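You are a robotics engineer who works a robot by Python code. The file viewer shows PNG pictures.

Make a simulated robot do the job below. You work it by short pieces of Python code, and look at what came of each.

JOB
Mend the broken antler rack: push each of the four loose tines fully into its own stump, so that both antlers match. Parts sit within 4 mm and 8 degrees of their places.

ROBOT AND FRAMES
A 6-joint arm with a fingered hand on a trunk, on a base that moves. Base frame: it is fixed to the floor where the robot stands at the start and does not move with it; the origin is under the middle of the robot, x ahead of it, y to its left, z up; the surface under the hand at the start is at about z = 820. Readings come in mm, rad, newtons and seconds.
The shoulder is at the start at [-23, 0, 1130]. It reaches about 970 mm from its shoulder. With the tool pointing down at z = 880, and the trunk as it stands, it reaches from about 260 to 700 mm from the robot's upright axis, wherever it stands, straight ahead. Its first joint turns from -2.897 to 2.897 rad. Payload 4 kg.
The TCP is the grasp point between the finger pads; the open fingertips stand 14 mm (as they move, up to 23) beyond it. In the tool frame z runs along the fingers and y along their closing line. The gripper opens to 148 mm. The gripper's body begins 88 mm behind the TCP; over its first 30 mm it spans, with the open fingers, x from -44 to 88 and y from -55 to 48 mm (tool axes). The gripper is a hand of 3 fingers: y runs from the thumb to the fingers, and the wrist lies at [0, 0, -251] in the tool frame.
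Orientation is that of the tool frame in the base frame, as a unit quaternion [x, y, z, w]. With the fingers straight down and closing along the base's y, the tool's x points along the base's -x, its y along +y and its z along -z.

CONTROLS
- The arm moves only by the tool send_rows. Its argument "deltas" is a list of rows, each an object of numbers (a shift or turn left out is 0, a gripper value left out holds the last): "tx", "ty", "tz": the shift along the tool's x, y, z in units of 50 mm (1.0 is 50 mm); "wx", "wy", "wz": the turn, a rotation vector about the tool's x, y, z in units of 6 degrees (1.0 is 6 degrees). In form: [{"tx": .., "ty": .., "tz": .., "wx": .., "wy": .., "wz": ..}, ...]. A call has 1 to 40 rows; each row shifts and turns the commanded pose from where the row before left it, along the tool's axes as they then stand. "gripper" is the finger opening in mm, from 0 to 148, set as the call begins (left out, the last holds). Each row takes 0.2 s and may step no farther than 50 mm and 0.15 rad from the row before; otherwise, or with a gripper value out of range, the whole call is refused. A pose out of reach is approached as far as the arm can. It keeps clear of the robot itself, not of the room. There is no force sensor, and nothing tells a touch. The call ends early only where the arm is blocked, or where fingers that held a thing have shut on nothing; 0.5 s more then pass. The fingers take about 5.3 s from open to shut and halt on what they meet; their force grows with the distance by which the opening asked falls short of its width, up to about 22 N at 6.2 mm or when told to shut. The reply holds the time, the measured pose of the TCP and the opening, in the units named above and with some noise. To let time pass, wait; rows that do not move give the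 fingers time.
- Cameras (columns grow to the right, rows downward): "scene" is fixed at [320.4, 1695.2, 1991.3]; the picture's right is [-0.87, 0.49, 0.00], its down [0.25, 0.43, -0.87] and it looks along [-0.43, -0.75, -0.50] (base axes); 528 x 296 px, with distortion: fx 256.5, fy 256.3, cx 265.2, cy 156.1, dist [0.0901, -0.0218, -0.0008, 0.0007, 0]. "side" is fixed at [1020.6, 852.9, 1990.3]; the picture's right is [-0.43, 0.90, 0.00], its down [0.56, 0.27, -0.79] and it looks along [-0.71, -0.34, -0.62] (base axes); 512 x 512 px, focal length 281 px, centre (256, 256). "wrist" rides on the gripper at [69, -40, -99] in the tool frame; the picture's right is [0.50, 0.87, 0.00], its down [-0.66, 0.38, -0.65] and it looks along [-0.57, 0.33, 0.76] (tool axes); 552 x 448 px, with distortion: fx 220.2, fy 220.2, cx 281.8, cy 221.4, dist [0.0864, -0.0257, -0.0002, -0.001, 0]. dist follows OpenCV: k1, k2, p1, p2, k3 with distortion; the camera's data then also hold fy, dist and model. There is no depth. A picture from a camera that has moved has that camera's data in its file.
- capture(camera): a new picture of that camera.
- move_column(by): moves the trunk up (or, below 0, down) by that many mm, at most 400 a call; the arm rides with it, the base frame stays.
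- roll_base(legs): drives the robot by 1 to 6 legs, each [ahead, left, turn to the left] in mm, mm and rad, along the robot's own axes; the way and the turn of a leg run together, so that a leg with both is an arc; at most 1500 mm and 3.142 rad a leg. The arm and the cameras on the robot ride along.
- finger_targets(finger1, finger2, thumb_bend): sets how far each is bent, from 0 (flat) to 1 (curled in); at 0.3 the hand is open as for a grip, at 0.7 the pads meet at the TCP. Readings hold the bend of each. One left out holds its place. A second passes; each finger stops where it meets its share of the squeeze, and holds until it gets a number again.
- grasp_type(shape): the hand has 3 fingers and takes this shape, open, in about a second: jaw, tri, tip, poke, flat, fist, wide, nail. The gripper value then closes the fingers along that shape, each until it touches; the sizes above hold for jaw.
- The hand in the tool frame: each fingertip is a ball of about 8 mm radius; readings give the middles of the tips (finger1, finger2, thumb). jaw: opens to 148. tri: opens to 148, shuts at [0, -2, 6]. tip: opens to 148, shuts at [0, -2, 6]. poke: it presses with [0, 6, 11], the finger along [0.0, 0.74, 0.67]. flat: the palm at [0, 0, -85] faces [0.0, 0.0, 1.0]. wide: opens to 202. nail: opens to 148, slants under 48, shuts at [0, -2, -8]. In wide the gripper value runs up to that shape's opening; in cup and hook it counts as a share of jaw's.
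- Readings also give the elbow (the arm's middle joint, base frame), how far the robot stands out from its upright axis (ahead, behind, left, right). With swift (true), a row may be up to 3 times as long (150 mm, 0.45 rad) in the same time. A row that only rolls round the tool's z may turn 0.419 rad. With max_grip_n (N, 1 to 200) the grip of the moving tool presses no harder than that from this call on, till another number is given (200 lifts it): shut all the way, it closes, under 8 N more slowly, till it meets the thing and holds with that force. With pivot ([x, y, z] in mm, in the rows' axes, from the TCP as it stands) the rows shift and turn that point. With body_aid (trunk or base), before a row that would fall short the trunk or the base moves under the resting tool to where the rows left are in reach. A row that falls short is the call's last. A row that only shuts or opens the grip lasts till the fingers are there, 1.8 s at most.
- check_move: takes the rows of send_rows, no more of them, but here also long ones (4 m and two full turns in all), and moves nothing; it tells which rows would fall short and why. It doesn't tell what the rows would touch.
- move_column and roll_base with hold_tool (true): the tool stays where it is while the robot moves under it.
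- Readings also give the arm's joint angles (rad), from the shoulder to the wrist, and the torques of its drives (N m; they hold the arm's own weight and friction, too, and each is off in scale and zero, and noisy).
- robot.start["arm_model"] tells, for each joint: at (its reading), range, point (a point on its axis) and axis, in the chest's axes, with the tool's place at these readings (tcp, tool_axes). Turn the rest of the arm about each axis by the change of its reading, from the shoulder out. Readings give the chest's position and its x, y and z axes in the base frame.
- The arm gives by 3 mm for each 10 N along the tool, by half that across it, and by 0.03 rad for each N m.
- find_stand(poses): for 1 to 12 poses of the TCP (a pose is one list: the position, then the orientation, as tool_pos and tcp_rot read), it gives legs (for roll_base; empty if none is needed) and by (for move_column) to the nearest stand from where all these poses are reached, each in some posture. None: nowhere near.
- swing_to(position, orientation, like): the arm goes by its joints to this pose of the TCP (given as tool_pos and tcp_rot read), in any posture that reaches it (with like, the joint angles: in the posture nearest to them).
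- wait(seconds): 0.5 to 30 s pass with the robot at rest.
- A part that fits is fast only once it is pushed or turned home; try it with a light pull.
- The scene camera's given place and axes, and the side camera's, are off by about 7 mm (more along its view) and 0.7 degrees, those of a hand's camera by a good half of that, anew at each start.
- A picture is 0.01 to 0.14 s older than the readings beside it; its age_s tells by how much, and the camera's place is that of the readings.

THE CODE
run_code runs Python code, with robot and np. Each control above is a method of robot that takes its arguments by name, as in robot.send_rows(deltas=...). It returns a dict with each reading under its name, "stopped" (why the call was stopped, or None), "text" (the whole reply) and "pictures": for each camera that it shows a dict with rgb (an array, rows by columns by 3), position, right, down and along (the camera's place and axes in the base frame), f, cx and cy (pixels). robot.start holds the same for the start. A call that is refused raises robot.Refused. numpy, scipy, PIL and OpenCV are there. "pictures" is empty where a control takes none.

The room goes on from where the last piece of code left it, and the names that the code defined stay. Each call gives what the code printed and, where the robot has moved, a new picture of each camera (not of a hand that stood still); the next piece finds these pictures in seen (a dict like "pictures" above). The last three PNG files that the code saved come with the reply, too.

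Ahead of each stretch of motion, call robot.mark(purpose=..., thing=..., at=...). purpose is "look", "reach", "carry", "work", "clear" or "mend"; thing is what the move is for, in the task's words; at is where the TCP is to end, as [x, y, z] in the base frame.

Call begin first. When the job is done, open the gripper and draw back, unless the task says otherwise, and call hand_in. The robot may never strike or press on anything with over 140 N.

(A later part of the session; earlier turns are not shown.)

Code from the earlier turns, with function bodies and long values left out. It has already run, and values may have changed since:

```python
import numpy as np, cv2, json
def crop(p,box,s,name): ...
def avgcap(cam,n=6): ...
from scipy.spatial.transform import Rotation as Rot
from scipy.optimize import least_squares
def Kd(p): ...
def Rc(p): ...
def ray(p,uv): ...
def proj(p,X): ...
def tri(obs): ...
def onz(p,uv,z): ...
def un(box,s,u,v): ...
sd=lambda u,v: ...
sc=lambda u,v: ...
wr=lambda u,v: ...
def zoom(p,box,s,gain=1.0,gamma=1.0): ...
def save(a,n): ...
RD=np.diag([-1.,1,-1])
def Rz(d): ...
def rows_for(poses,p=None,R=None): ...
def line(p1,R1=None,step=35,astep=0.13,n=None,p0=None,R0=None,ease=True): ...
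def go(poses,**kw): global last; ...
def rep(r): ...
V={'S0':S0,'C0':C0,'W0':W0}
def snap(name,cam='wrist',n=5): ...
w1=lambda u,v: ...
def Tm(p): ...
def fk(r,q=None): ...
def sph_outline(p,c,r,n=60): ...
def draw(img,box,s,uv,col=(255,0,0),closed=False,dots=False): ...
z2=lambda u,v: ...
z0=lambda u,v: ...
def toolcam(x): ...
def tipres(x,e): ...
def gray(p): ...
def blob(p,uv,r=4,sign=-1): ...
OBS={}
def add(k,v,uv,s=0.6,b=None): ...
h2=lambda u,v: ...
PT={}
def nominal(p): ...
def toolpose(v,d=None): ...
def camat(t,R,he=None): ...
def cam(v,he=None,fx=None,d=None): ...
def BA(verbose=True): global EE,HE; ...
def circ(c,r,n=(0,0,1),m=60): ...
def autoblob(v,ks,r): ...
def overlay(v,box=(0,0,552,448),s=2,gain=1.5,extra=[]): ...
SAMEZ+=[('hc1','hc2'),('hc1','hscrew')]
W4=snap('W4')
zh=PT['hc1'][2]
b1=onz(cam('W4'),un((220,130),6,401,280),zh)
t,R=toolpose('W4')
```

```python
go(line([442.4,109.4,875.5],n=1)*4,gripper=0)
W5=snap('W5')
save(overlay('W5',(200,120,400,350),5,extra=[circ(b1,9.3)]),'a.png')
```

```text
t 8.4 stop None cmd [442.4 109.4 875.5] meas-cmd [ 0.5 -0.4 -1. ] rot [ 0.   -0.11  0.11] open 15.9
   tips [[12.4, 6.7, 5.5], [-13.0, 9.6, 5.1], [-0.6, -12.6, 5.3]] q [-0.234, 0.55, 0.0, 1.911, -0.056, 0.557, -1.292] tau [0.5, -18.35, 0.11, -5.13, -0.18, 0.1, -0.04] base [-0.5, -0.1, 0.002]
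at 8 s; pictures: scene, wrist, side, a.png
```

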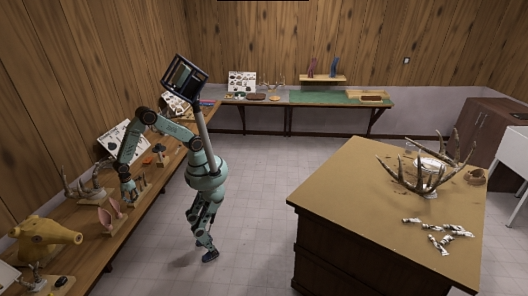

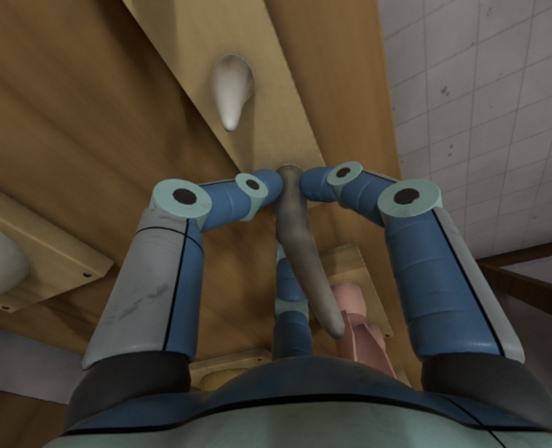

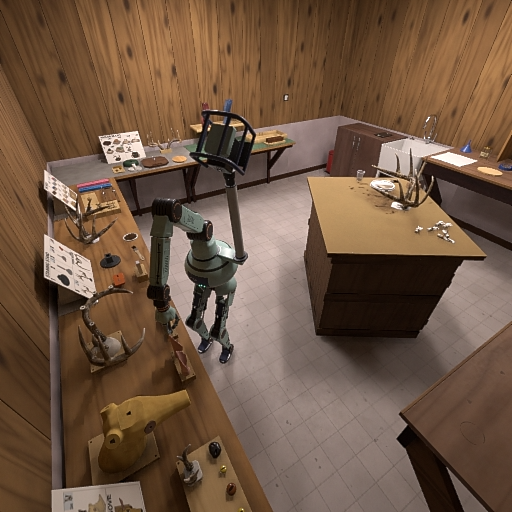

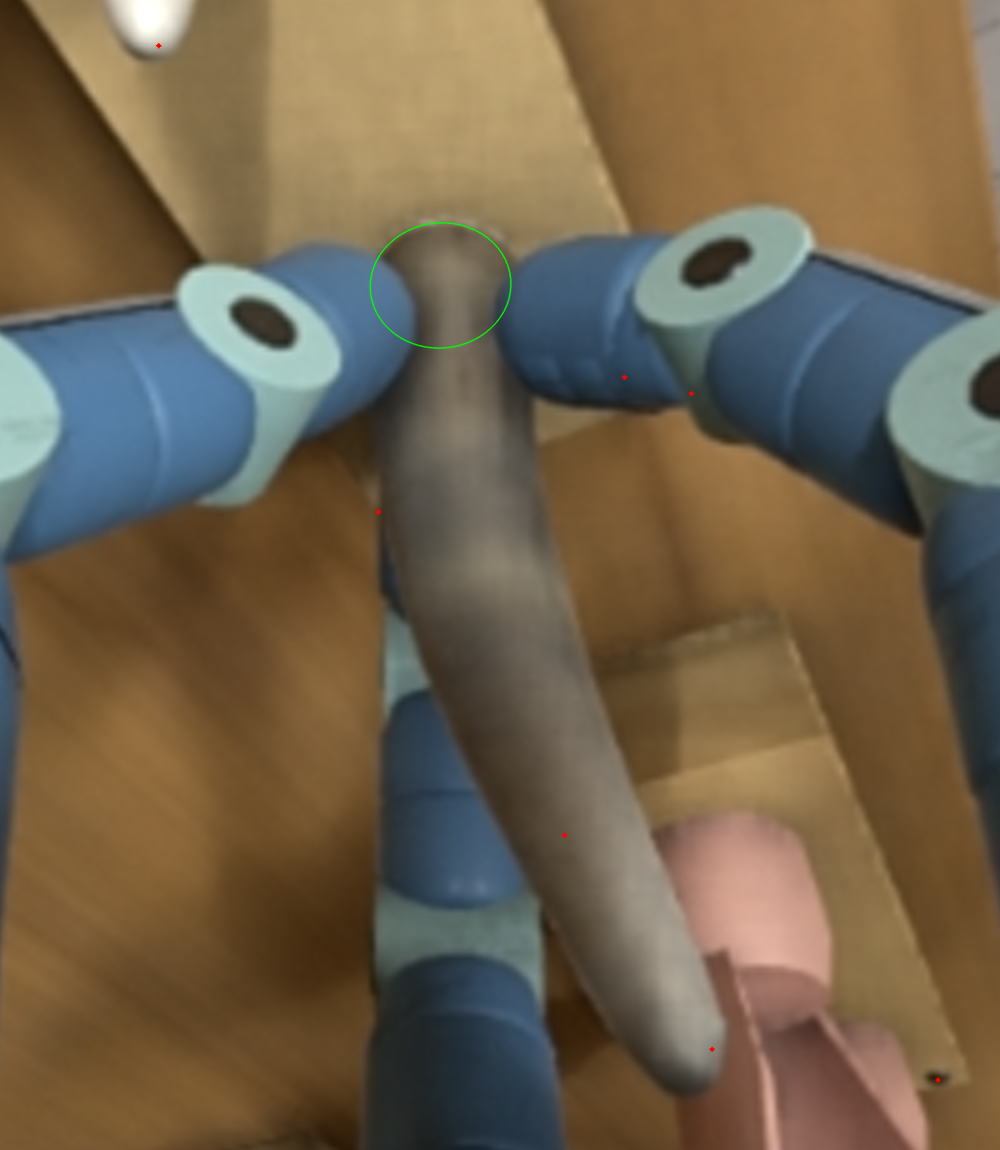

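```python
robot.mark(purpose='carry',thing='second-longest tine to its stump, the third on the beam',at=[512,-242,1057])
go(line([442.4,109.4,925],step=8))
W6=snap('W6');C6=snap('C6','scene',8);S6=snap('S6','side',8)
save(zoom(W6,(240,110,340,220),10,1.5),'a.png')
save(zoom(W6,(200,120,400,350),5,1.5),'b.png')
save(np.hstack([zoom(S6,(150,300,190,345),15,1.5),zoom(C6,(112,170,152,215),15,1.5)]),'c.png')
```

```text
t 10.3 stop None cmd [442.4 109.4 925. ] meas-cmd [-1.2  0.1  0. ] rot [ 0.   -0.11  0.11] open 15.4
   tips [[12.4, 6.7, 5.5], [-12.3, 8.2, 4.3], [-0.5, -14.7, 4.8]] q [-0.237, 0.449, 0.0, 1.906, -0.049, 0.663, -1.299] tau [0.72, -17.28, 0.09, -6.06, -0.19, 0.17, -0.01] base [-0.5, -0.1, 0.002]
at 10 s; pictures: scene, wrist, side, a.png, b.png, c.png
```

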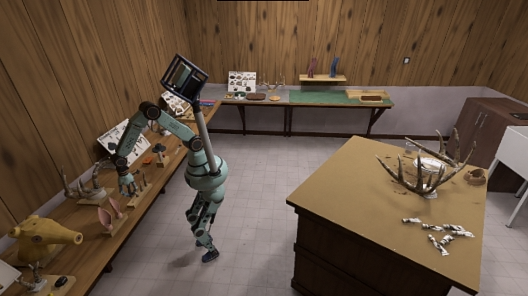

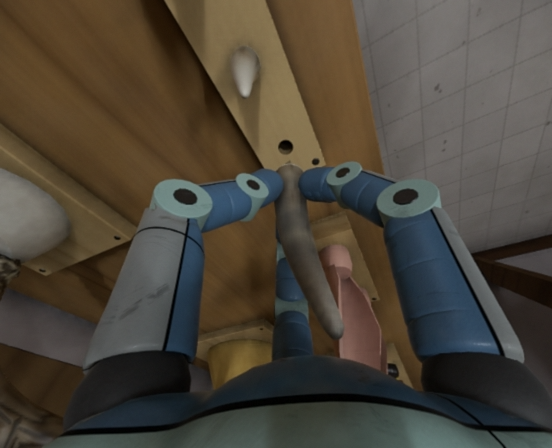

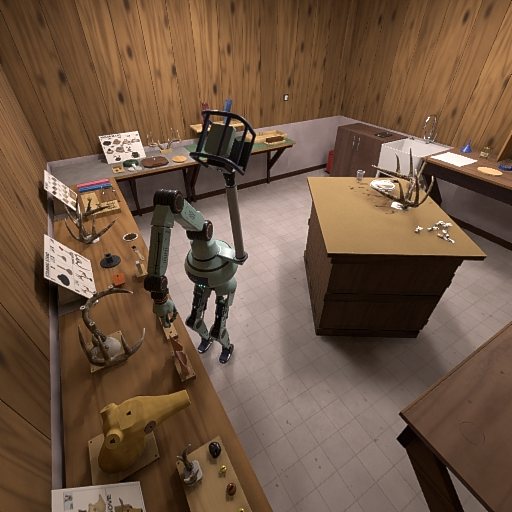

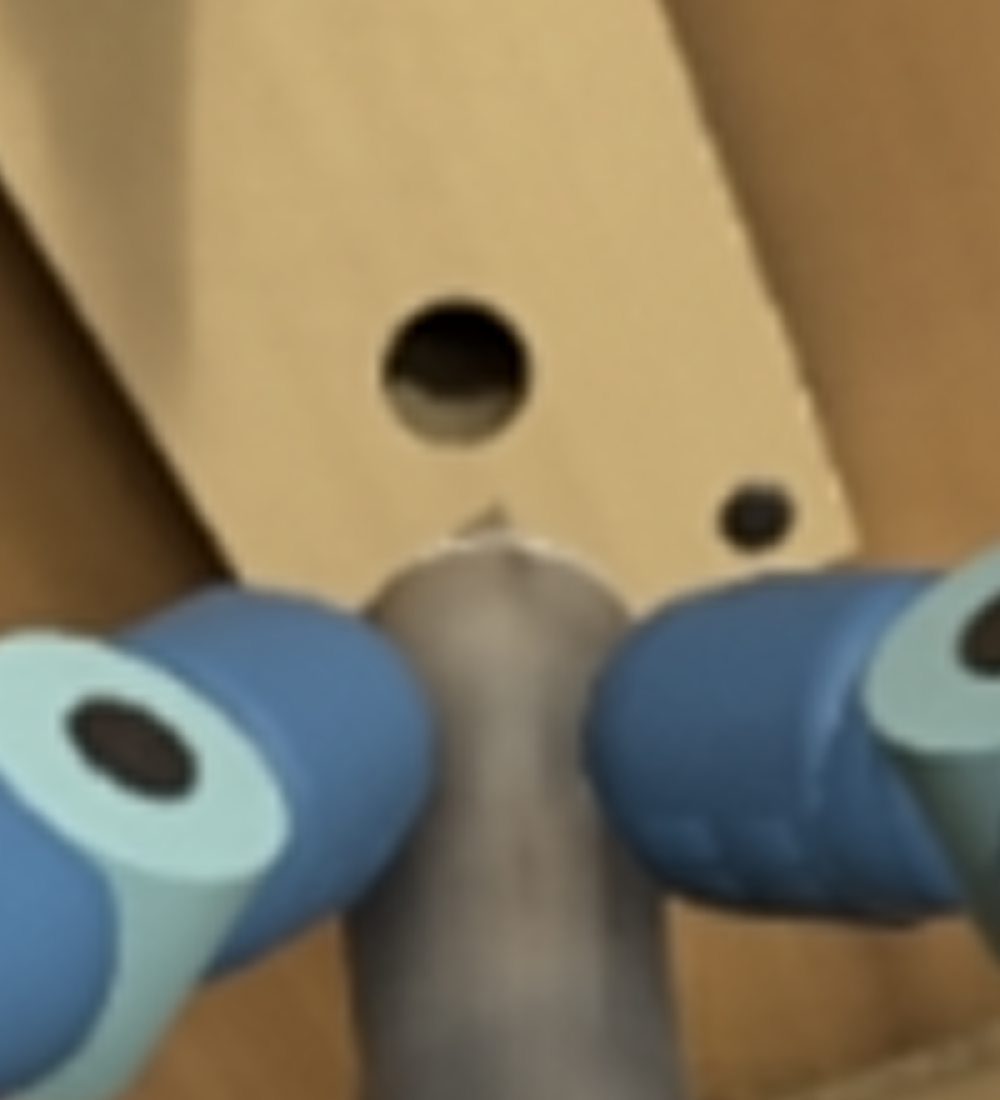

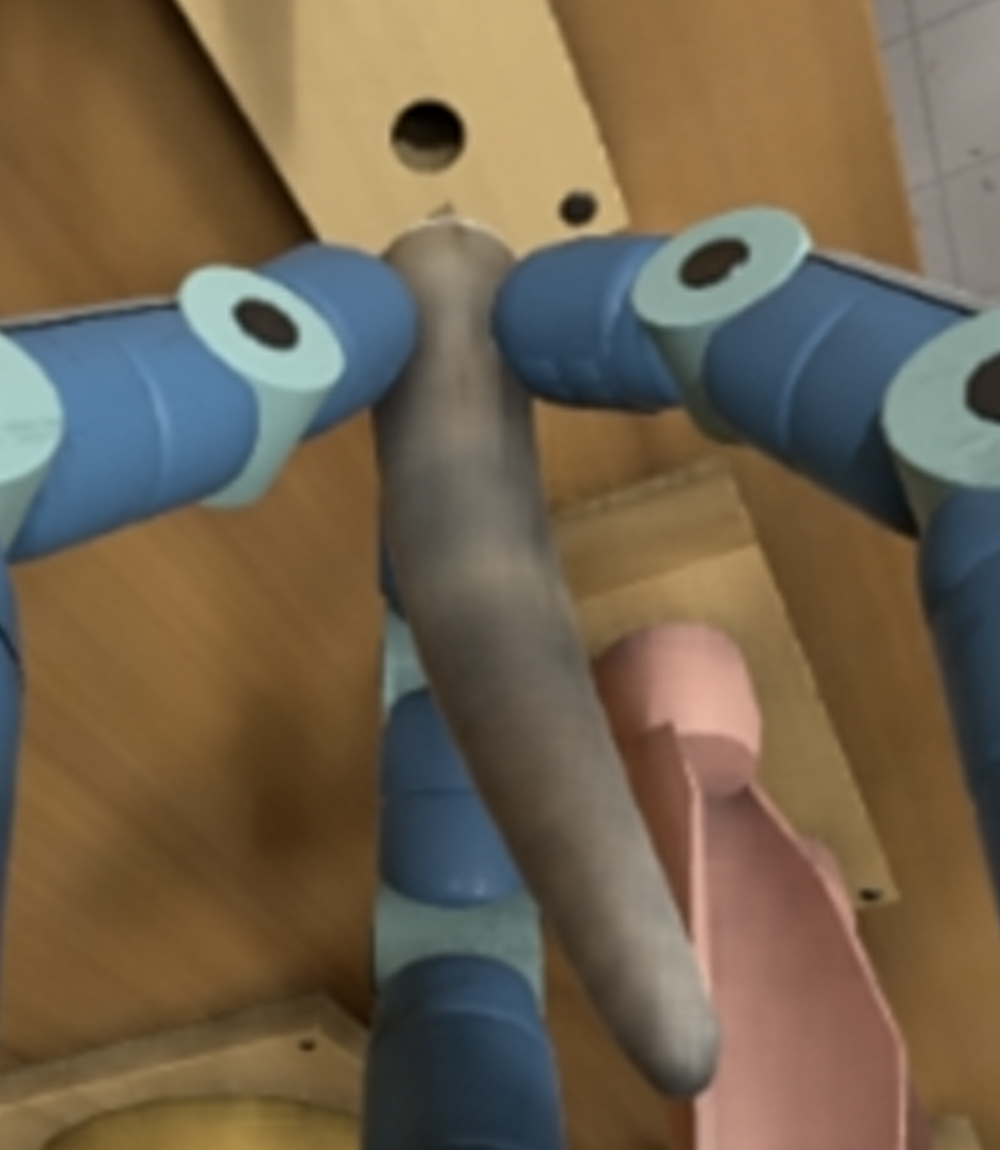

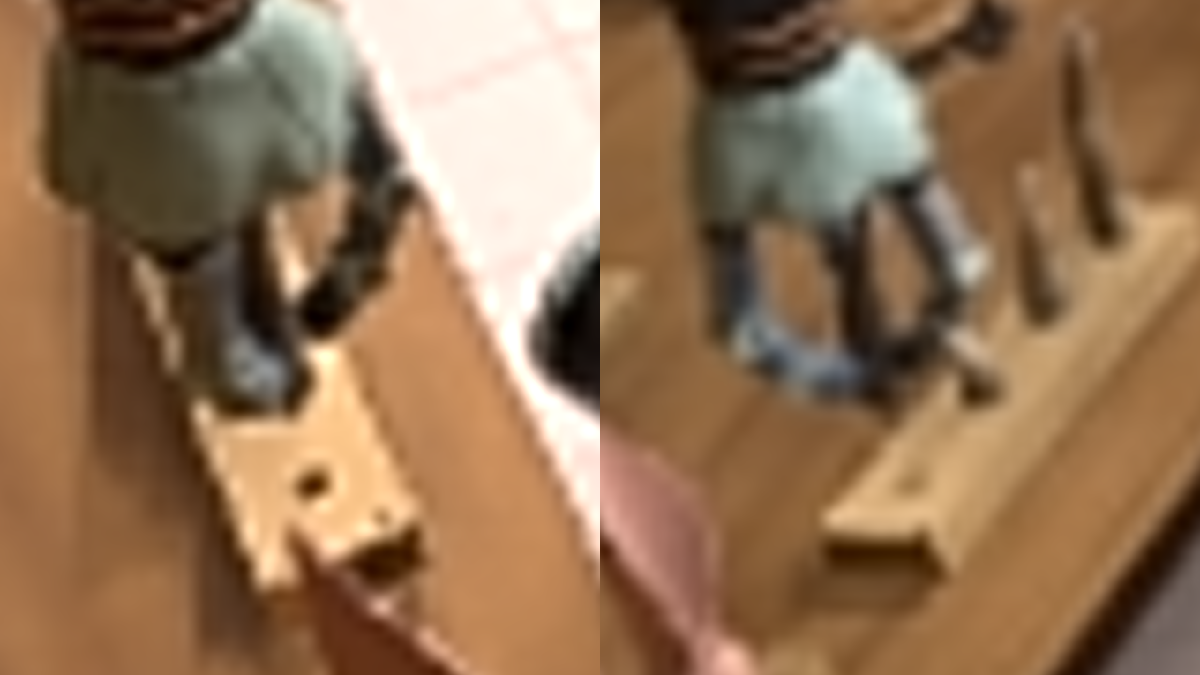

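```python
autoblob('W5',['escrew2','fscrew','pNW','pNE'],{'escrew2':2.5,'fscrew':2.5,'pNW':5.5,'pNE':5})
autoblob('W6',['hscrew','escrew2','fscrew','pNW','pNE'],{'hscrew':5.5,'escrew2':2.5,'fscrew':2.5,'pNW':5,'pNE':4})
add('t2tip','W5',un((200,120),5,152,30),.8)
mask=np.zeros((448,552),np.uint8)
for pg in ([(280,168),(235,172),(150,180),(135,225),(82,365),(60,448),(552,448),(525,360),(442,185),(360,162),(300,165),(300,200),(345,202),(385,228),(410,355),(380,368),(310,355),(345,335),(310,230),(300,160),(275,200),(272,357),(195,375),(205,232),(275,205)],):
    cv2.fillPoly(mask,[np.array(pg)],1)
dm=cv2.distanceTransform(np.pad(1-mask,1),cv2.DIST_L2,3)[1:-1,1:-1]
def vis(t,R,ks):
    c=camat(np.array(t,float),R);o=[]
    for k in ks:
        d=PT[k]-c['position']
        if d@c['along']<0.45*np.linalg.norm(d): continue
        u,v=proj(c,PT[k])
        if 0<=u<552 and 0<=v<448 and dm[int(v),int(u)]>4: o.append(f"{k}({u:.0f},{v:.0f};{dm[int(v),int(u)]:.0f})")
    return ' '.join(o)
ks=['stA','stB','stC','stD','beamtip','g2tip','g3tip','g4tip','t2tip','t3tip','t4tip','pSW','pSE','pNW','hscrew']
for t in ([446,80,1040],[452,30,1100],[462,-30,1130],[478,-100,1140],[495,-170,1140],[512,-240,1125]):
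    for y in (-20,-45,-70,-95,-115): print(t,y,vis(t,Rz(y)@RD,ks))
n=(PT['pNW']-PT['pSW']+PT['pNE']-PT['pSE']);n/=np.linalg.norm(n);m0=np.mean([PT[k] for k in('pNW','pSW','pNE','pSE')],0)
mir=lambda X:X-2*n*((X-m0)@n)
print(n,m0)
for a,b in(('goodtip','beamtip'),('g2tip','stB'),('g3tip','stC'),('g4tip','stD')): print(a,mir(PT[a]),mir(PT[a])-PT[b])
```

```text
escrew2 [387.1 335.5] [-0.24 -0.21]
fscrew [259.42 359.2 ] [-0.42  0.16]
pNW [ 88.51 274.98] [-1.94 -0.14]
pNE [  6.49 308.29] [-1.95  0.65]
hscrew [314.87 162.73] [ 0.2 -1.3]
escrew2 [373.16 298.66] [0.18 0.06]
fscrew [261.25 328.79] [-0.21 -0.15]
pNW [118.24 238.08] [-1.63 -0.41]
pNE [ 43.41 270.96] [-1.92 -0.35]
[446, 80, 1040] -20 stA(52,267;50) t2tip(277,79;75) pSW(126,157;33) pSE(96,210;43) hscrew(333,112;50)
[446, 80, 1040] -45 stB(77,336;15) beamtip(36,211;34) t2tip(263,87;80) t3tip(157,53;51) pNW(269,227;6) hscrew(334,86;74)
[446, 80, 1040] -70 stA(246,322;27) t2tip(254,100;67) t3tip(163,119;58) t4tip(67,123;64) pSW(237,231;9) pSE(250,272;23) pNW(317,224;7) hscrew(325,61;59)
[446, 80, 1040] -95 t2tip(252,116;53) t3tip(187,168;9) t4tip(123,202;20) hscrew(307,43;41)
[446, 80, 1040] -115 stA(392,310;10) stB(364,357;8) beamtip(256,309;17) t2tip(254,128;41) pSW(330,230;19) pSE(374,258;17) hscrew(287,37;35)
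[452, 30, 1100] -20 stB(24,228;24) beamtip(116,72;69) t2tip(322,71;69) pSW(179,143;33) hscrew(360,100;59)
[452, 30, 1100] -45 stC(63,257;58) stD(42,205;41) beamtip(139,149;35) t2tip(308,54;52) t3tip(229,20;19) hscrew(365,57;55)
[452, 30, 1100] -70 stA(268,276;7) stB(221,306;20) g4tip(526,301;25) t2tip(288,45;44) t3tip(208,59;57) t4tip(138,46;44) pSE(266,241;8) hscrew(353,12;12)
[452, 30, 1100] -95 stA(332,272;7) stC(246,313;27) stD(215,290;12) t2tip(267,49;48) t3tip(205,101;71) t4tip(150,120;58) pSE(323,237;10) pNW(372,160;5)
[452, 30, 1100] -115 stA(385,256;5) stB(359,303;23) beamtip(256,240;18) t2tip(253,60;58) t3tip(214,130;43) t4tip(173,164;14) pNW(401,124;48)
[462, -30, 1130] -20 stB(102,211;36) stC(37,144;35) stD(54,72;52) beamtip(218,69;66) g4tip(368,325;24) t2tip(368,67;64) pSW(221,137;35) hscrew(396,95;74)
[462, -30, 1130] -45 stA(238,240;19) stC(120,222;16) stD(109,167;46) beamtip(208,107;65) t2tip(358,20;19) pSW(247,158;12) hscrew(408,28;28)
[462, -30, 1130] -70 stB(245,274;29) beamtip(215,142;32)
[462, -30, 1130] -95 stA(344,234;27) stC(255,275;19) stD(224,247;18) t3tip(214,27;26) t4tip(155,32;32) pSE(332,209;8) pNW(387,118;49)
[462, -30, 1130] -115 stB(359,265;32) stD(267,256;8) t3tip(203,62;59) t4tip(156,90;86) pSW(328,152;11) pNW(405,72;69)
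[478, -100, 1140] -20 stC(127,137;51) stD(156,67;64) beamtip(308,62;59) g3tip(382,358;10) t2tip(425,60;58) pSW(262,133;35) hscrew(443,89;85)
[478, -100, 1140] -45 stB(220,234;6) stD(167,130;47) beamtip(281,57;54) g4tip(538,273;13) pSW(281,138;29)
[478, -100, 1140] -70 stA(320,215;11) beamtip(255,67;64) pSW(300,134;25) pNW(388,123;45)
[478, -100, 1140] -95 stB(321,241;6) stC(263,238;11) beamtip(238,88;80) pSW(317,122;40) pNW(412,63;60)
[478, -100, 1140] -115 stA(395,165;6) stB(362,227;11) beamtip(232,109;61) pSW(327,107;54) pSE(375,154;11)
[495, -170, 1140] -20 stC(206,134;39) stD(247,62;60) beamtip(400,53;51) t2tip(487,54;52) pSW(303,130;30) hscrew(494,84;56)
[495, -170, 1140] -45 stC(221,165;8) stD(229,88;81) pSW(318,117;46) pNW(394,144;27)
[495, -170, 1140] -70 stD(224,118;53) pSW(329,96;65) pNW(430,81;78)
[495, -170, 1140] -95 stA(389,146;24) stD(230,145;27) pSW(332,71;68) pSE(359,145;16)
[495, -170, 1140] -115 stA(409,103;70) stD(242,162;10) pSW(327,50;48) pSE(381,113;53)
[512, -240, 1125] -20 stA(331,212;10) stC(283,136;31) stD(343,57;54) beamtip(512,44;39) pSW(347,130;32)
[512, -240, 1125] -45 stC(283,137;29) stD(309,34;32) pSW(364,94;66) pNW(444,125;58)
[512, -240, 1125] -70 stA(410,144;31) stC(284,138;28) stD(266,33;32) pSW(369,48;47) pSE(357,145;17) pNW(491,28;28)
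[512, -240, 1125] -95 stA(437,76;73) stB(369,154;11) stC(285,139;28) stD(231,56;53) pSE(382,104;62)
[512, -240, 1125] -115 stA(440,5;6) stB(382,122;45) stC(286,139;27) stD(214,84;80) pSE(394,59;56)
[0.55 0.83 0.  ] [648.79 -96.83 839.95]
goodtip [ 428.44  -93.98 1011.41] [ 0.79 -3.52 -4.06]
g2tip [ 595.41 -199.51 1154.86] [ -1.92  26.69 140.95]
g3tip [ 517.67 -222.48 1132.59] [  5.47  19.99 104.42]
g4tip [ 458.16 -190.98 1098.37] [ 5.41 17.73 77.34]
at 10 s; pictures: none, as the robot has not moved
```

```python
go(line([461,-25,1125],Rz(-20)@RD,step=30))
W7=snap('W7')
save(overlay('W7'),'a.png')
save(zoom(W7,(10,40,130,230),6,1.3),'b.png')
save(zoom(W7,(260,140,320,190),14,1.6),'c.png')
```

```text
t 12.7 stop None cmd [ 461.  -25. 1125.] meas-cmd [-1.2  1.2 -1. ] rot [ 0.13  0.09 -0.04] open 15.4
   tips [[12.4, 6.7, 5.5], [-12.3, 8.2, 4.3], [-0.5, -14.7, 4.8]] q [0.052, 0.183, 0.0, 1.66, 0.007, 1.173, -1.274] tau [0.73, -15.3, -0.05, -7.73, -0.25, 0.12, -0.02] base [-0.5, -0.1, 0.002]
at 13 s; pictures: scene, wrist, side, a.png, b.png, c.png
```

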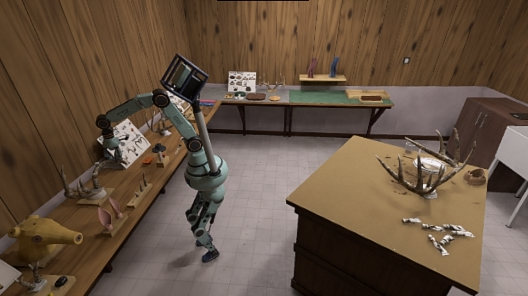

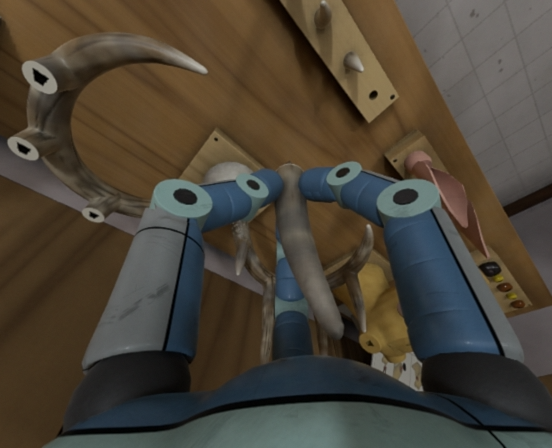

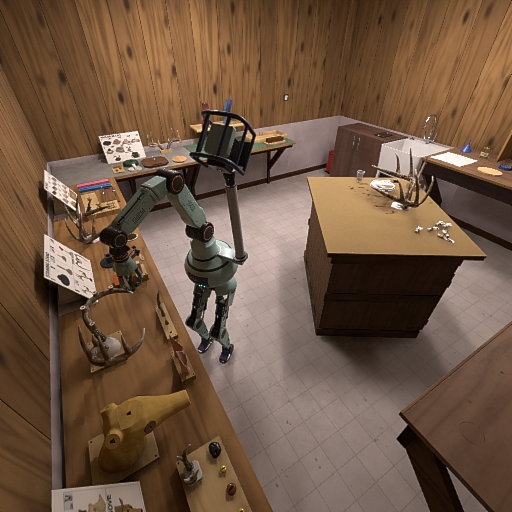

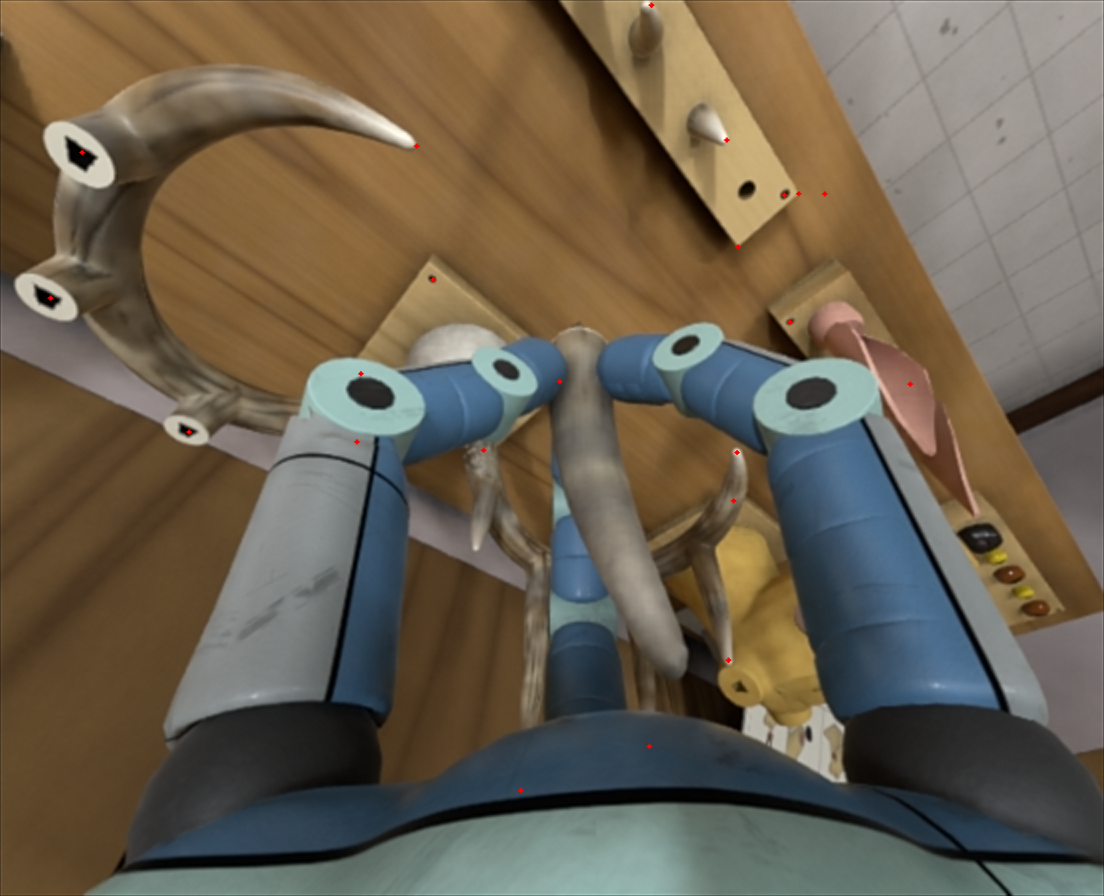

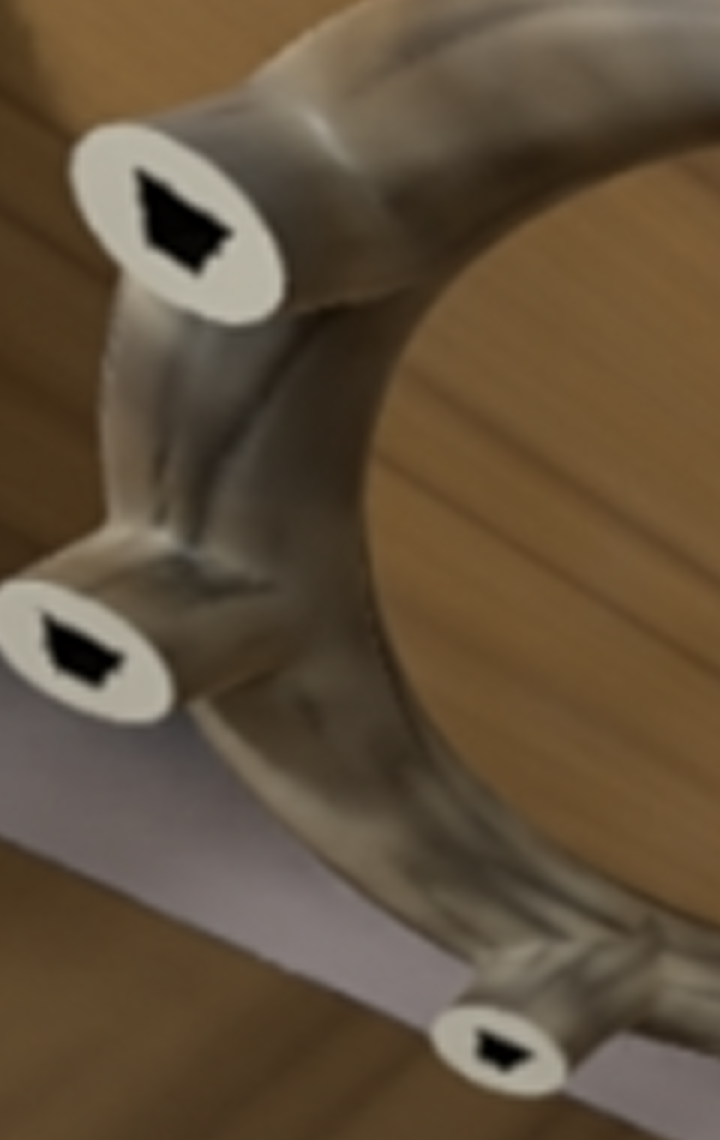

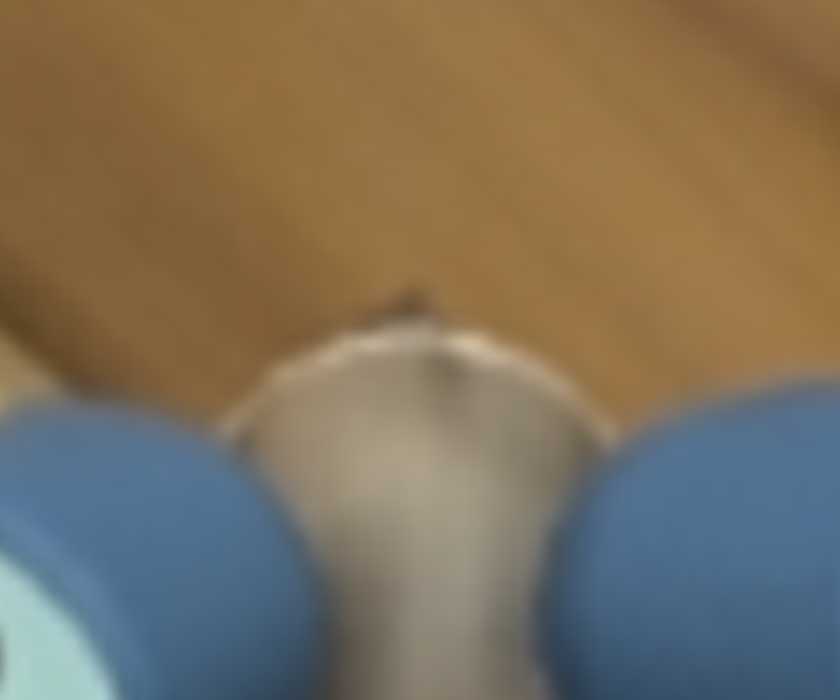

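```python
autoblob('W7',['hscrew','escrew','pSW'],{'hscrew':4,'escrew':3.5,'pSW':3.5})
add('goodtip','W7',h2(737,453));add('g4tip','W7',h2(726,660));add('beamtip','W7',h2(409,141));add('g1tip','W7',h2(476,546));add('t2tip','W7',h2(723,138))
add('stB','W7',un((10,40),6,501,1050),.4);add('stC','W7',un((10,40),6,82,651),.4);add('stD','W7',un((10,40),6,180,225),.4)
go(line([490,-160,1125],Rz(-38)@RD,step=28))
W8=snap('W8')
save(overlay('W8'),'a.png')
save(zoom(W8,(160,50,330,200),6,1.3),'b.png')
```

```text
hscrew [391.7   97.07] [ 0.3  -0.37]
escrew [394.55 160.53] [ 0.12 -0.2 ]
pSW [216.08 139.4 ] [-0.45 -0.46]
t 14.3 stop None cmd [ 490. -160. 1125.] meas-cmd [-1.6  0.9  0.3] rot [ 0.07 -0.15  0.3 ] open 15.4
   tips [[12.1, 7.2, 5.2], [-13.4, 8.1, 4.5], [-0.5, -14.7, 4.8]] q [0.325, 0.325, 0.0, 1.457, 0.044, 1.236, -1.248] tau [1.45, -17.79, 0.38, -7.43, -0.26, 0.02, -0.01] base [-0.5, -0.1, 0.002]
at 14 s; pictures: scene, wrist, side, a.png, b.png
```

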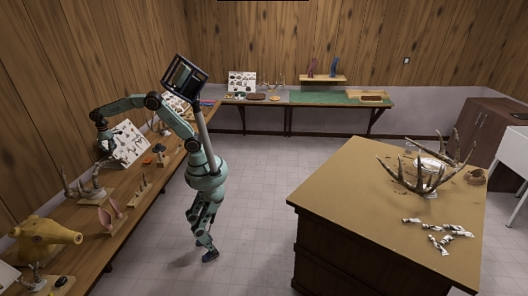

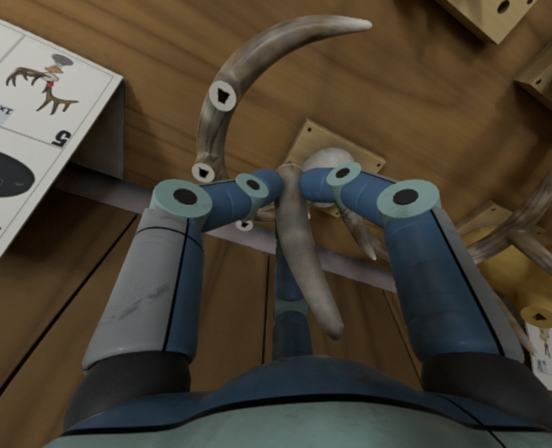

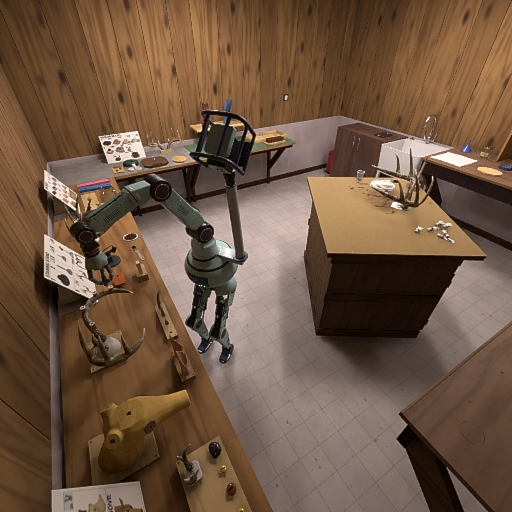

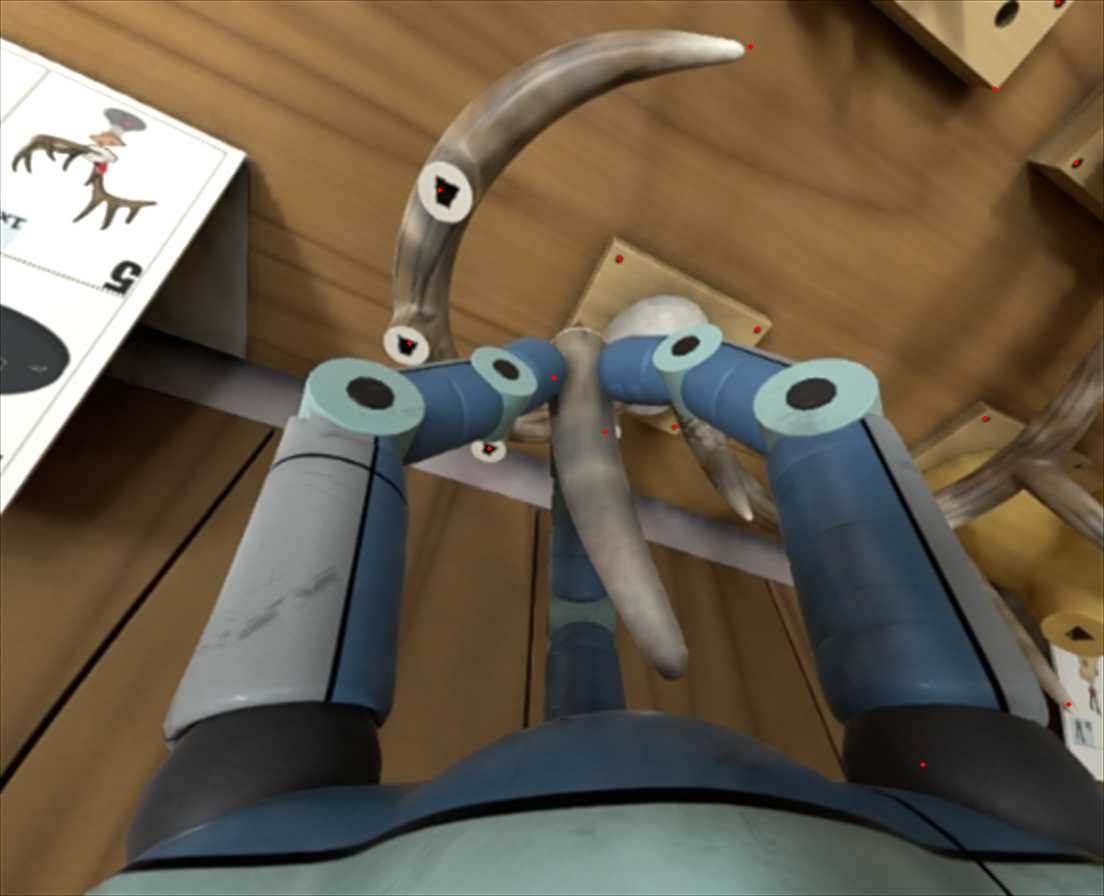

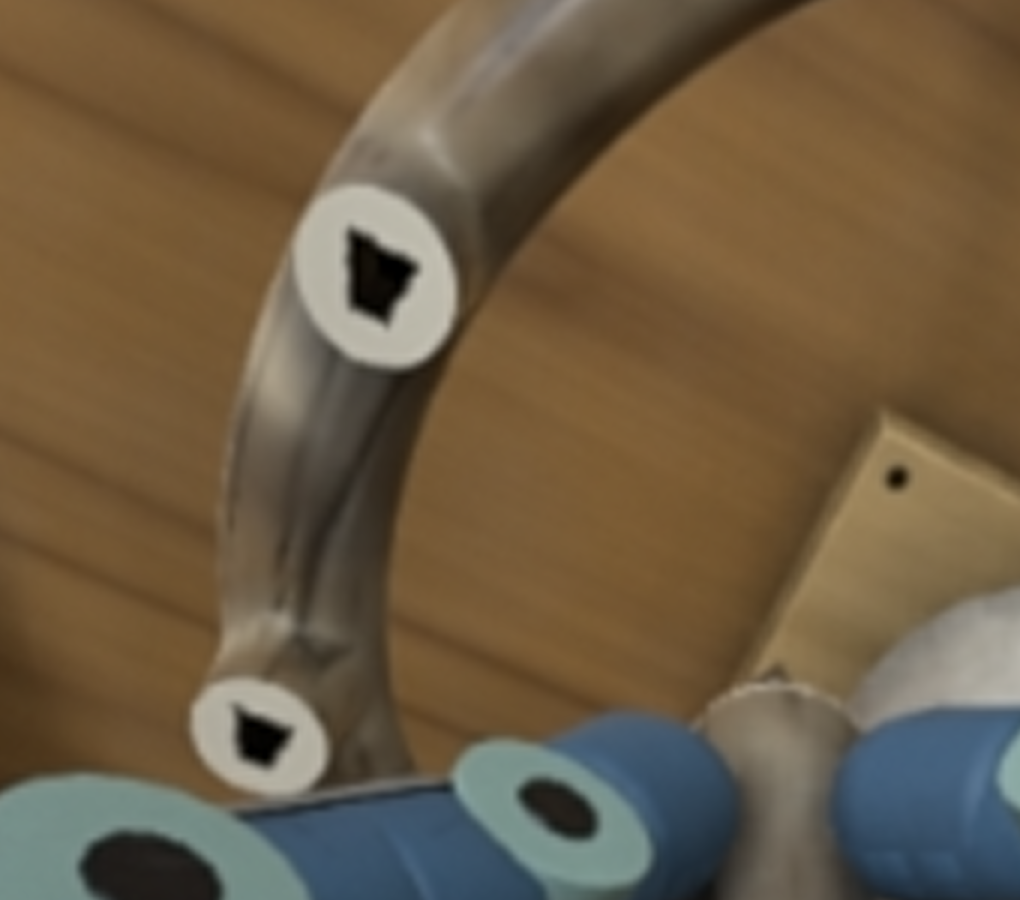

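```python
from scipy.ndimage import map_coordinates, gaussian_filter
autoblob('W8',['escrew','pSW','pNW','fscrew'],{'escrew':4.5,'pSW':3.5,'pNW':3.5,'fscrew':3})
add('beamtip','W8',h2(738,49));add('g1tip','W8',h2(749,516));add('g3tip','W8',h2(1069,707),1.0);add('hc1','W8',h2(996,89),.5)
add('stB','W8',h2(488,449),.5);add('stC','W8',un((160,50),6,260,737),.4);add('stD','W8',un((160,50),6,377,278),.4)
BA(False)
def pixrays(c,uv):
    K,d=Kd(c); nn=cv2.undistortPointsIter(uv.reshape(-1,1,2).astype(float),K,d,None,None,(3,30,1e-9))[:,0]
    return np.c_[nn,np.ones(len(nn))]@Rc(c)
def frame(tx,ty,yaw): return Rot.from_rotvec(np.radians([tx,ty,0])).as_matrix()@Rz(yaw)
def trap(sh): # x toward wide side
    w,nw,a,b=sh[1:5]; return np.array([[a,-w/2],[a,w/2],[-b,nw/2],[-b,-nw/2]])
ST={k:np.array([0,0,120.]) for k in 'ABCD'}; SH={k:np.array([9.5,9.5,5.5,4,4.]) for k in 'ABCD'}; SV={k:{} for k in 'ABCD'}
def fingermask(v):
    a=V[v]['rgbf']; m=((a[...,2]>a[...,0]+14)|(a[...,1]>a[...,0]+14)).astype(np.uint8)
    m=cv2.morphologyEx(m,cv2.MORPH_OPEN,np.ones((2,2),np.uint8))
    if 'occ' in V[v]: m|=V[v]['occ']
    return cv2.dilate(m,np.ones((5,5),np.uint8))
def fitstump(k,views,show=True,tiltsig=10):
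    X=PT['st'+k]; D=[]; SS=3
    for v in views:
        c=cam(v); o=proj(c,circ(X,11.5)); x0,y0=np.maximum(np.floor(o.min(0)-3),0).astype(int); x1,y1=np.minimum(np.ceil(o.max(0)+4),[552,448]).astype(int)
        ys,xs=np.mgrid[0:(y1-y0)*SS,0:(x1-x0)*SS]; uv=np.stack([x0+(xs+.5)/SS-.5,y0+(ys+.5)/SS-.5],-1)
        g=V[v]['rgbf']@np.array([.1,.4,.5])
        D.append(dict(v=v,c=c,box=(x0,y0,x1,y1),rays=pixrays(c,uv),g=g,im=g[y0:y1,x0:x1],ok=1-fingermask(v)[y0:y1,x0:x1],shape=xs.shape))
    def local(d,F,C):
        o=d['c']['position']; s=((C-o)@F[:,2])/(d['rays']@F[:,2]); return ((o+d['rays']*s[:,None]-C)@F[:,:2]).reshape(*d['shape'],2)
    ds=lambda a:a.reshape(a.shape[0]//SS,SS,a.shape[1]//SS,SS).mean((1,3))
    def prep(x):
        F=frame(*x[:3])
        for j,d in enumerate(D):
            C=X+np.r_[x[9+2*j:11+2*j],0]; L=local(d,F,C)[1::SS,1::SS]; r=np.hypot(L[...,0],L[...,1])
            dirs=(L/r[...,None]).reshape(-1,2)@F[:,:2].T
            e=proj(d['c'],C+dirs*x[3]); e2=proj(d['c'],C+dirs*(x[3]+1)); pm=np.linalg.norm(e2-e,axis=1)
            q=e+(e2-e)/pm[:,None]*2.2
            d['bg']=map_coordinates(d['g'],[q[:,1],q[:,0]],order=1,mode='nearest').reshape(r.shape)
            d['w']=((r-x[3])*pm.reshape(r.shape)<1.5)*d['ok']
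            d['white']=np.median(d['im'][(r>6.5)&(r<x[3]-1.2)&(d['ok']>0)]); d['black']=np.percentile(d['im'][r<3],40)
    def res(x,out=False):
        F=frame(*x[:3]); T=trap(x[3:8]); R_=[];M=[]
        for j,d in enumerate(D):
            L=local(d,F,X+np.r_[x[9+2*j:11+2*j],0]); r=np.hypot(L[...,0],L[...,1])
            sdist=np.max([((L-T[i])@np.array([(T[(i+1)%4]-T[i])[1],-(T[(i+1)%4]-T[i])[0]]))/np.linalg.norm(T[(i+1)%4]-T[i]) for i in range(4)],0)
            sg=lambda z:np.clip(0.5-z/0.4,0,1)
            hole=ds(gaussian_filter(sg(sdist),abs(x[8])*SS)); face=ds(gaussian_filter(sg(r-x[3]),abs(x[8])*SS))
            m=d['bg']*(1-face)+d['white']*(face-hole)+d['black']*hole; M.append(m)
            R_.append(((m-d['im'])[d['w']>0])/8)
        if out: return M
        return np.concatenate(R_+[x[:2]/tiltsig,(x[3:8]-SH[k])/1.0])
    x=np.r_[ST[k],SH[k],0.5,np.concatenate([SV[k].get(v,np.zeros(2))*0 for v in views])]
    for it in range(3):
        prep(x); s=least_squares(res,x,loss='soft_l1',diff_step=None,x_scale=1.0,max_nfev=25); x=s.x
    sg=np.sqrt(np.diag(np.linalg.inv(s.jac.T@s.jac)))
    ST[k]=x[:3];SH[k]=x[3:8]
    print(k,X,'tilt,yaw',x[:3],sg[:3],'shape',x[3:9],'off',x[9:],'rms',np.sqrt(np.mean(s.fun**2))*8)
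    ims=[];F=frame(*x[:3])
    for j,d in enumerate(D):
        SV[k][d['v']]=x[9+2*j:11+2*j]; C=X+np.r_[x[9+2*j:11+2*j],0]; add('st'+k,d['v'],proj(d['c'],C),0.15)
        u=proj(d['c'],C); h=max(d['box'][2]-d['box'][0],d['box'][3]-d['box'][1])/2; box=np.array([u[0]-h,u[1]-h,u[0]+h,u[1]+h]); s_=300.01/(2*h)
        im=zoom(V[d['v']],box,s_,1.3); draw(im,box,s_,proj(d['c'],circ(C,x[3],F[:,2]))); draw(im,box,s_,proj(d['c'],C+trap(x[3:8])@F[:,:2].T),closed=True); ims.append(im[:300,:300])
    return ims
def grid(ims,nc=4):
    ims=list(ims)+[np.zeros_like(ims[0])]*(-len(ims)%nc); return np.vstack([np.hstack(ims[i:i+nc]) for i in range(0,len(ims),nc)])
for k in 'ABCD': ST[k][2]=140
ims=fitstump('D',['W7','W8'])+fitstump('C',['W7','W8'])+fitstump('B',['W7','W8'])
save(grid(ims),'a.png'); BA()
```

```text
escrew [537.49  80.99] [0.79 0.42]
pSW [309.25 128.95] [-0.19  0.28]
pNW [378.15 164.15] [0.01 0.6 ]
fscrew [491.95 208.75] [0.84 0.55]
cost 46.7638773409453 344 HE [-7.46 -1.34 -1.31  0.38 -0.33 -0.25] [0.73 0.5  1.12 0.08 0.09 0.08] [-0.43  9.02  0.89] {'S': array([ 2.34, -0.33,  1.44,  0.26,  0.05,  0.11]), 'C': array([ 3.36,  4.37, -1.38,  0.65,  0.6 ,  0.39])}
D [ 452.06 -205.32 1027.03] tilt,yaw [ -0.18  -0.92 147.12] [0.16 0.22 0.28] shape [10.23  9.32  4.79  3.96  4.42  0.57] off [ 0.26 -0.31  0.15 -0.17] rms 4.831741580284854
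C [ 512.72 -244.78 1027.65] tilt,yaw [  0.04  -1.14 147.48] [0.2  0.25 0.46] shape [10.59  9.4   4.96  3.73  4.79  0.61] off [ 0.38 -0.48  0.33 -0.22] rms 5.069177982649162
B [ 596.37 -227.17 1014.31] tilt,yaw [ -0.41  -1.58 143.86] [0.37 0.46 1.  ] shape [10.98  9.44  4.72  3.93  4.26  0.61] off [ 0.37 -0.39  0.25  0.22] rms 12.578681324918598
cost 46.674730473934204 344 HE [-7.45 -1.32 -1.31  0.38 -0.33 -0.25] [0.73 0.5  1.12 0.08 0.09 0.08] [-0.43  9.02  0.89] {'S': array([ 2.41, -0.21,  1.56,  0.27,  0.05,  0.1 ]), 'C': array([ 3.4 ,  4.5 , -1.47,  0.64,  0.6 ,  0.39])}
W0 [-0.03  0.41  0.26  0.09 -0.02 -0.02]
W1 [-0.39  0.03 -0.22  0.01  0.06 -0.03]
W2 [-0.04 -0.53  0.44 -0.06 -0.    0.01]
W3 [-0.06 -0.5   0.18 -0.05 -0.04  0.02]
W4 [-0.8  -0.46  0.25  0.03 -0.   -0.04]
W5 [ 0.2   0.26 -0.06  0.07  0.05 -0.  ]
W6 [ 0.91  0.37 -0.42  0.01 -0.01  0.04]
W7 [ 0.38  0.37 -0.06 -0.02 -0.03  0.03]
W8 [-0.11 -0.06 -0.38 -0.04  0.03 -0.  ]
hscrew [442.38 138.84 846.51] [0.82 0.65 1.43]
escrew [532.45 191.11 853.47] [0.95 0.74 1.35]
escrew2 [575.48 337.77 853.08] [1.02 0.97 1.31]
pSW [ 552.45 -124.32  840.62] [0.97 0.54 1.33]
pNW [635.64   0.11 840.45] [1.07 0.62 1.3 ]
pNE [744.37 -72.11 840.97] [1.49 0.84 1.36]
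pSE [ 660.77 -196.54  840.63] [1.24 0.8  1.36]
fscrew [782.84 256.21 836.55] [1.36 1.02 1.39]
stA [ 625.23 -151.98  976.33] [2.44 2.01 3.37]
stB [ 595.62 -226.58 1015.43] [1.36 0.66 1.51]
stC [ 512.77 -244.76 1028.16] [1.14 0.69 1.5 ]
stD [ 452.19 -205.43 1027.26] [0.96 0.52 1.46]
beamtip [ 427.4   -93.66 1011.63] [0.87 0.45 1.62]
goodtip [ 560.63  104.8  1011.82] [1.41 0.73 1.48]
t1tip [423.77 110.36 950.81] [0.82 0.6  1.25]
t2tip [414.64  66.53 891.15] [0.89 0.51 1.92]
t3tip [369.29  -0.67 925.02] [1.19 1.54 7.84]
t4tip [337.41 -19.03 981.09] [4.72 8.55 8.15]
g2tip [ 722.58   -8.61 1155.39] [2.51 0.99 1.38]
g3tip [ 713.9    71.78 1132.77] [1.77 1.1  1.39]
g4tip [ 662.45  114.64 1098.21] [1.86 0.93 1.44]
hc1 [481.77 120.93 846.5 ] [0.91 0.67 1.43]
hc2 [440.01 148.79 846.5 ] [0.85 0.72 1.46]
g1tip [ 679.03  -56.54 1020.6 ] [3.24 0.97 2.54]
at 14 s; pictures: a.png
```

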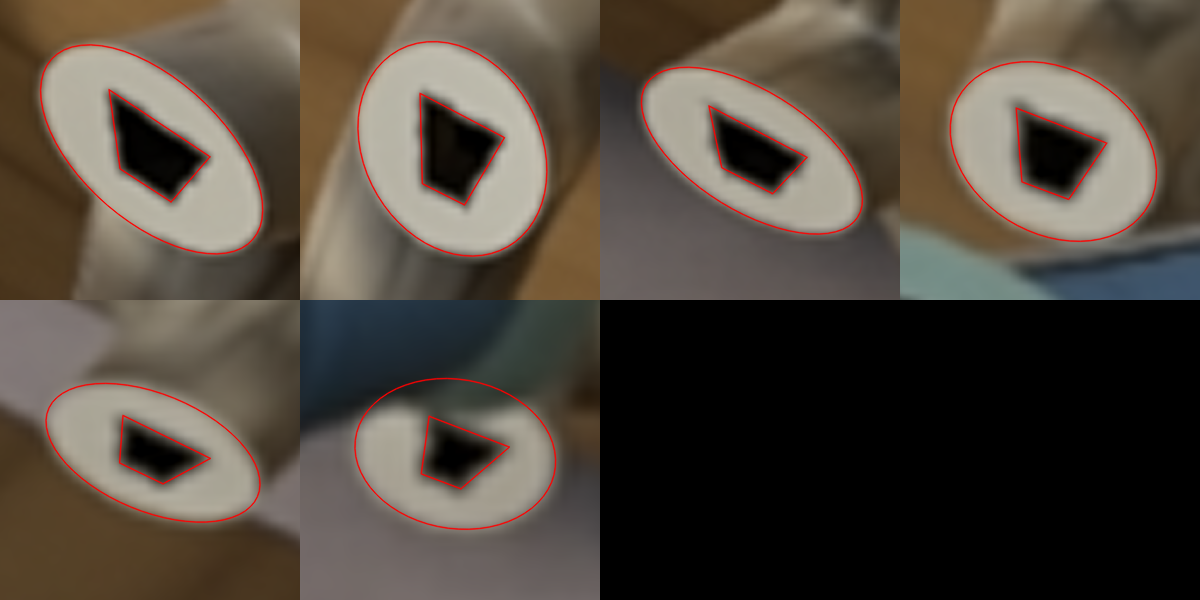

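```python
def enh(p,box,s,lo=None,hi=None):
    a=zoom(p,box,s).astype(float); lo=np.percentile(a,2) if lo is None else lo; hi=np.percentile(a,99.5) if hi is None else hi
    return (np.clip((a-lo)/(hi-lo),0,1)*255).astype(np.uint8)
save(np.hstack([enh(V[v],(266,152,316,272),8,30,130) for v in('W4','W5','W6','W7')]),'a.png')
save(np.hstack([enh(V[v],(290,260,357,350),6,20,130) for v in('W4','W5','W6','W8')]),'b.png')
def mirror_fit():
    global n,m0
    prs=[('pNW','pSW'),('pNE','pSE'),('goodtip','beamtip')]
    n=sum(PT[a]-PT[b] for a,b in prs); n[2]=0; n/=np.linalg.norm(n)
    print('mirror yaw',[np.degrees(np.arctan2(*(PT[a]-PT[b])[1::-1])) for a,b in prs],[((PT[a]+PT[b])/2)@n for a,b in prs])
    m0=np.mean([(PT[a]+PT[b])/2 for a,b in prs],0)
    for a,b in(('g1tip','stA'),('g2tip','stB'),('g3tip','stC'),('g4tip','stD')):
        d=mir(PT[a])-PT[b]; print(a,mir(PT[a]),d,np.hypot(*d[:2]),np.degrees(np.arctan2(d[1],d[0])))
mirror_fit()
zh=PT['hc1'][2]; b1=onz(cam('W4'),un((220,130),6,401,280),zh); d=PT['t1tip']-b1; print(b1,d,np.degrees(np.arctan2(d[1],d[0])))
```

```text
mirror yaw [np.float64(56.234632973023515), np.float64(56.10493091889091), np.float64(56.127730139451984)] [np.float64(279.3092352161207), np.float64(279.77497900507984), np.float64(279.7936831371938)]
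g1tip [ 621.5  -142.32 1020.6 ] [-3.73  9.66 44.27] 10.354451516537832 111.13745399571455
g2tip [ 593.68 -200.79 1155.39] [ -1.93  25.79 139.96] 25.862006478804066 94.28417516902854
g3tip [ 516.01 -223.27 1132.77] [  3.24  21.49 104.61] 21.73069777122226 81.41991404943532
g4tip [ 456.83 -191.93 1098.21] [ 4.65 13.5  70.95] 14.27516777171729 71.00659143537386
[443.02 109.   846.5 ] [-19.25   1.36 104.32] 175.95748083625702
at 14 s; pictures: a.png, b.png
```

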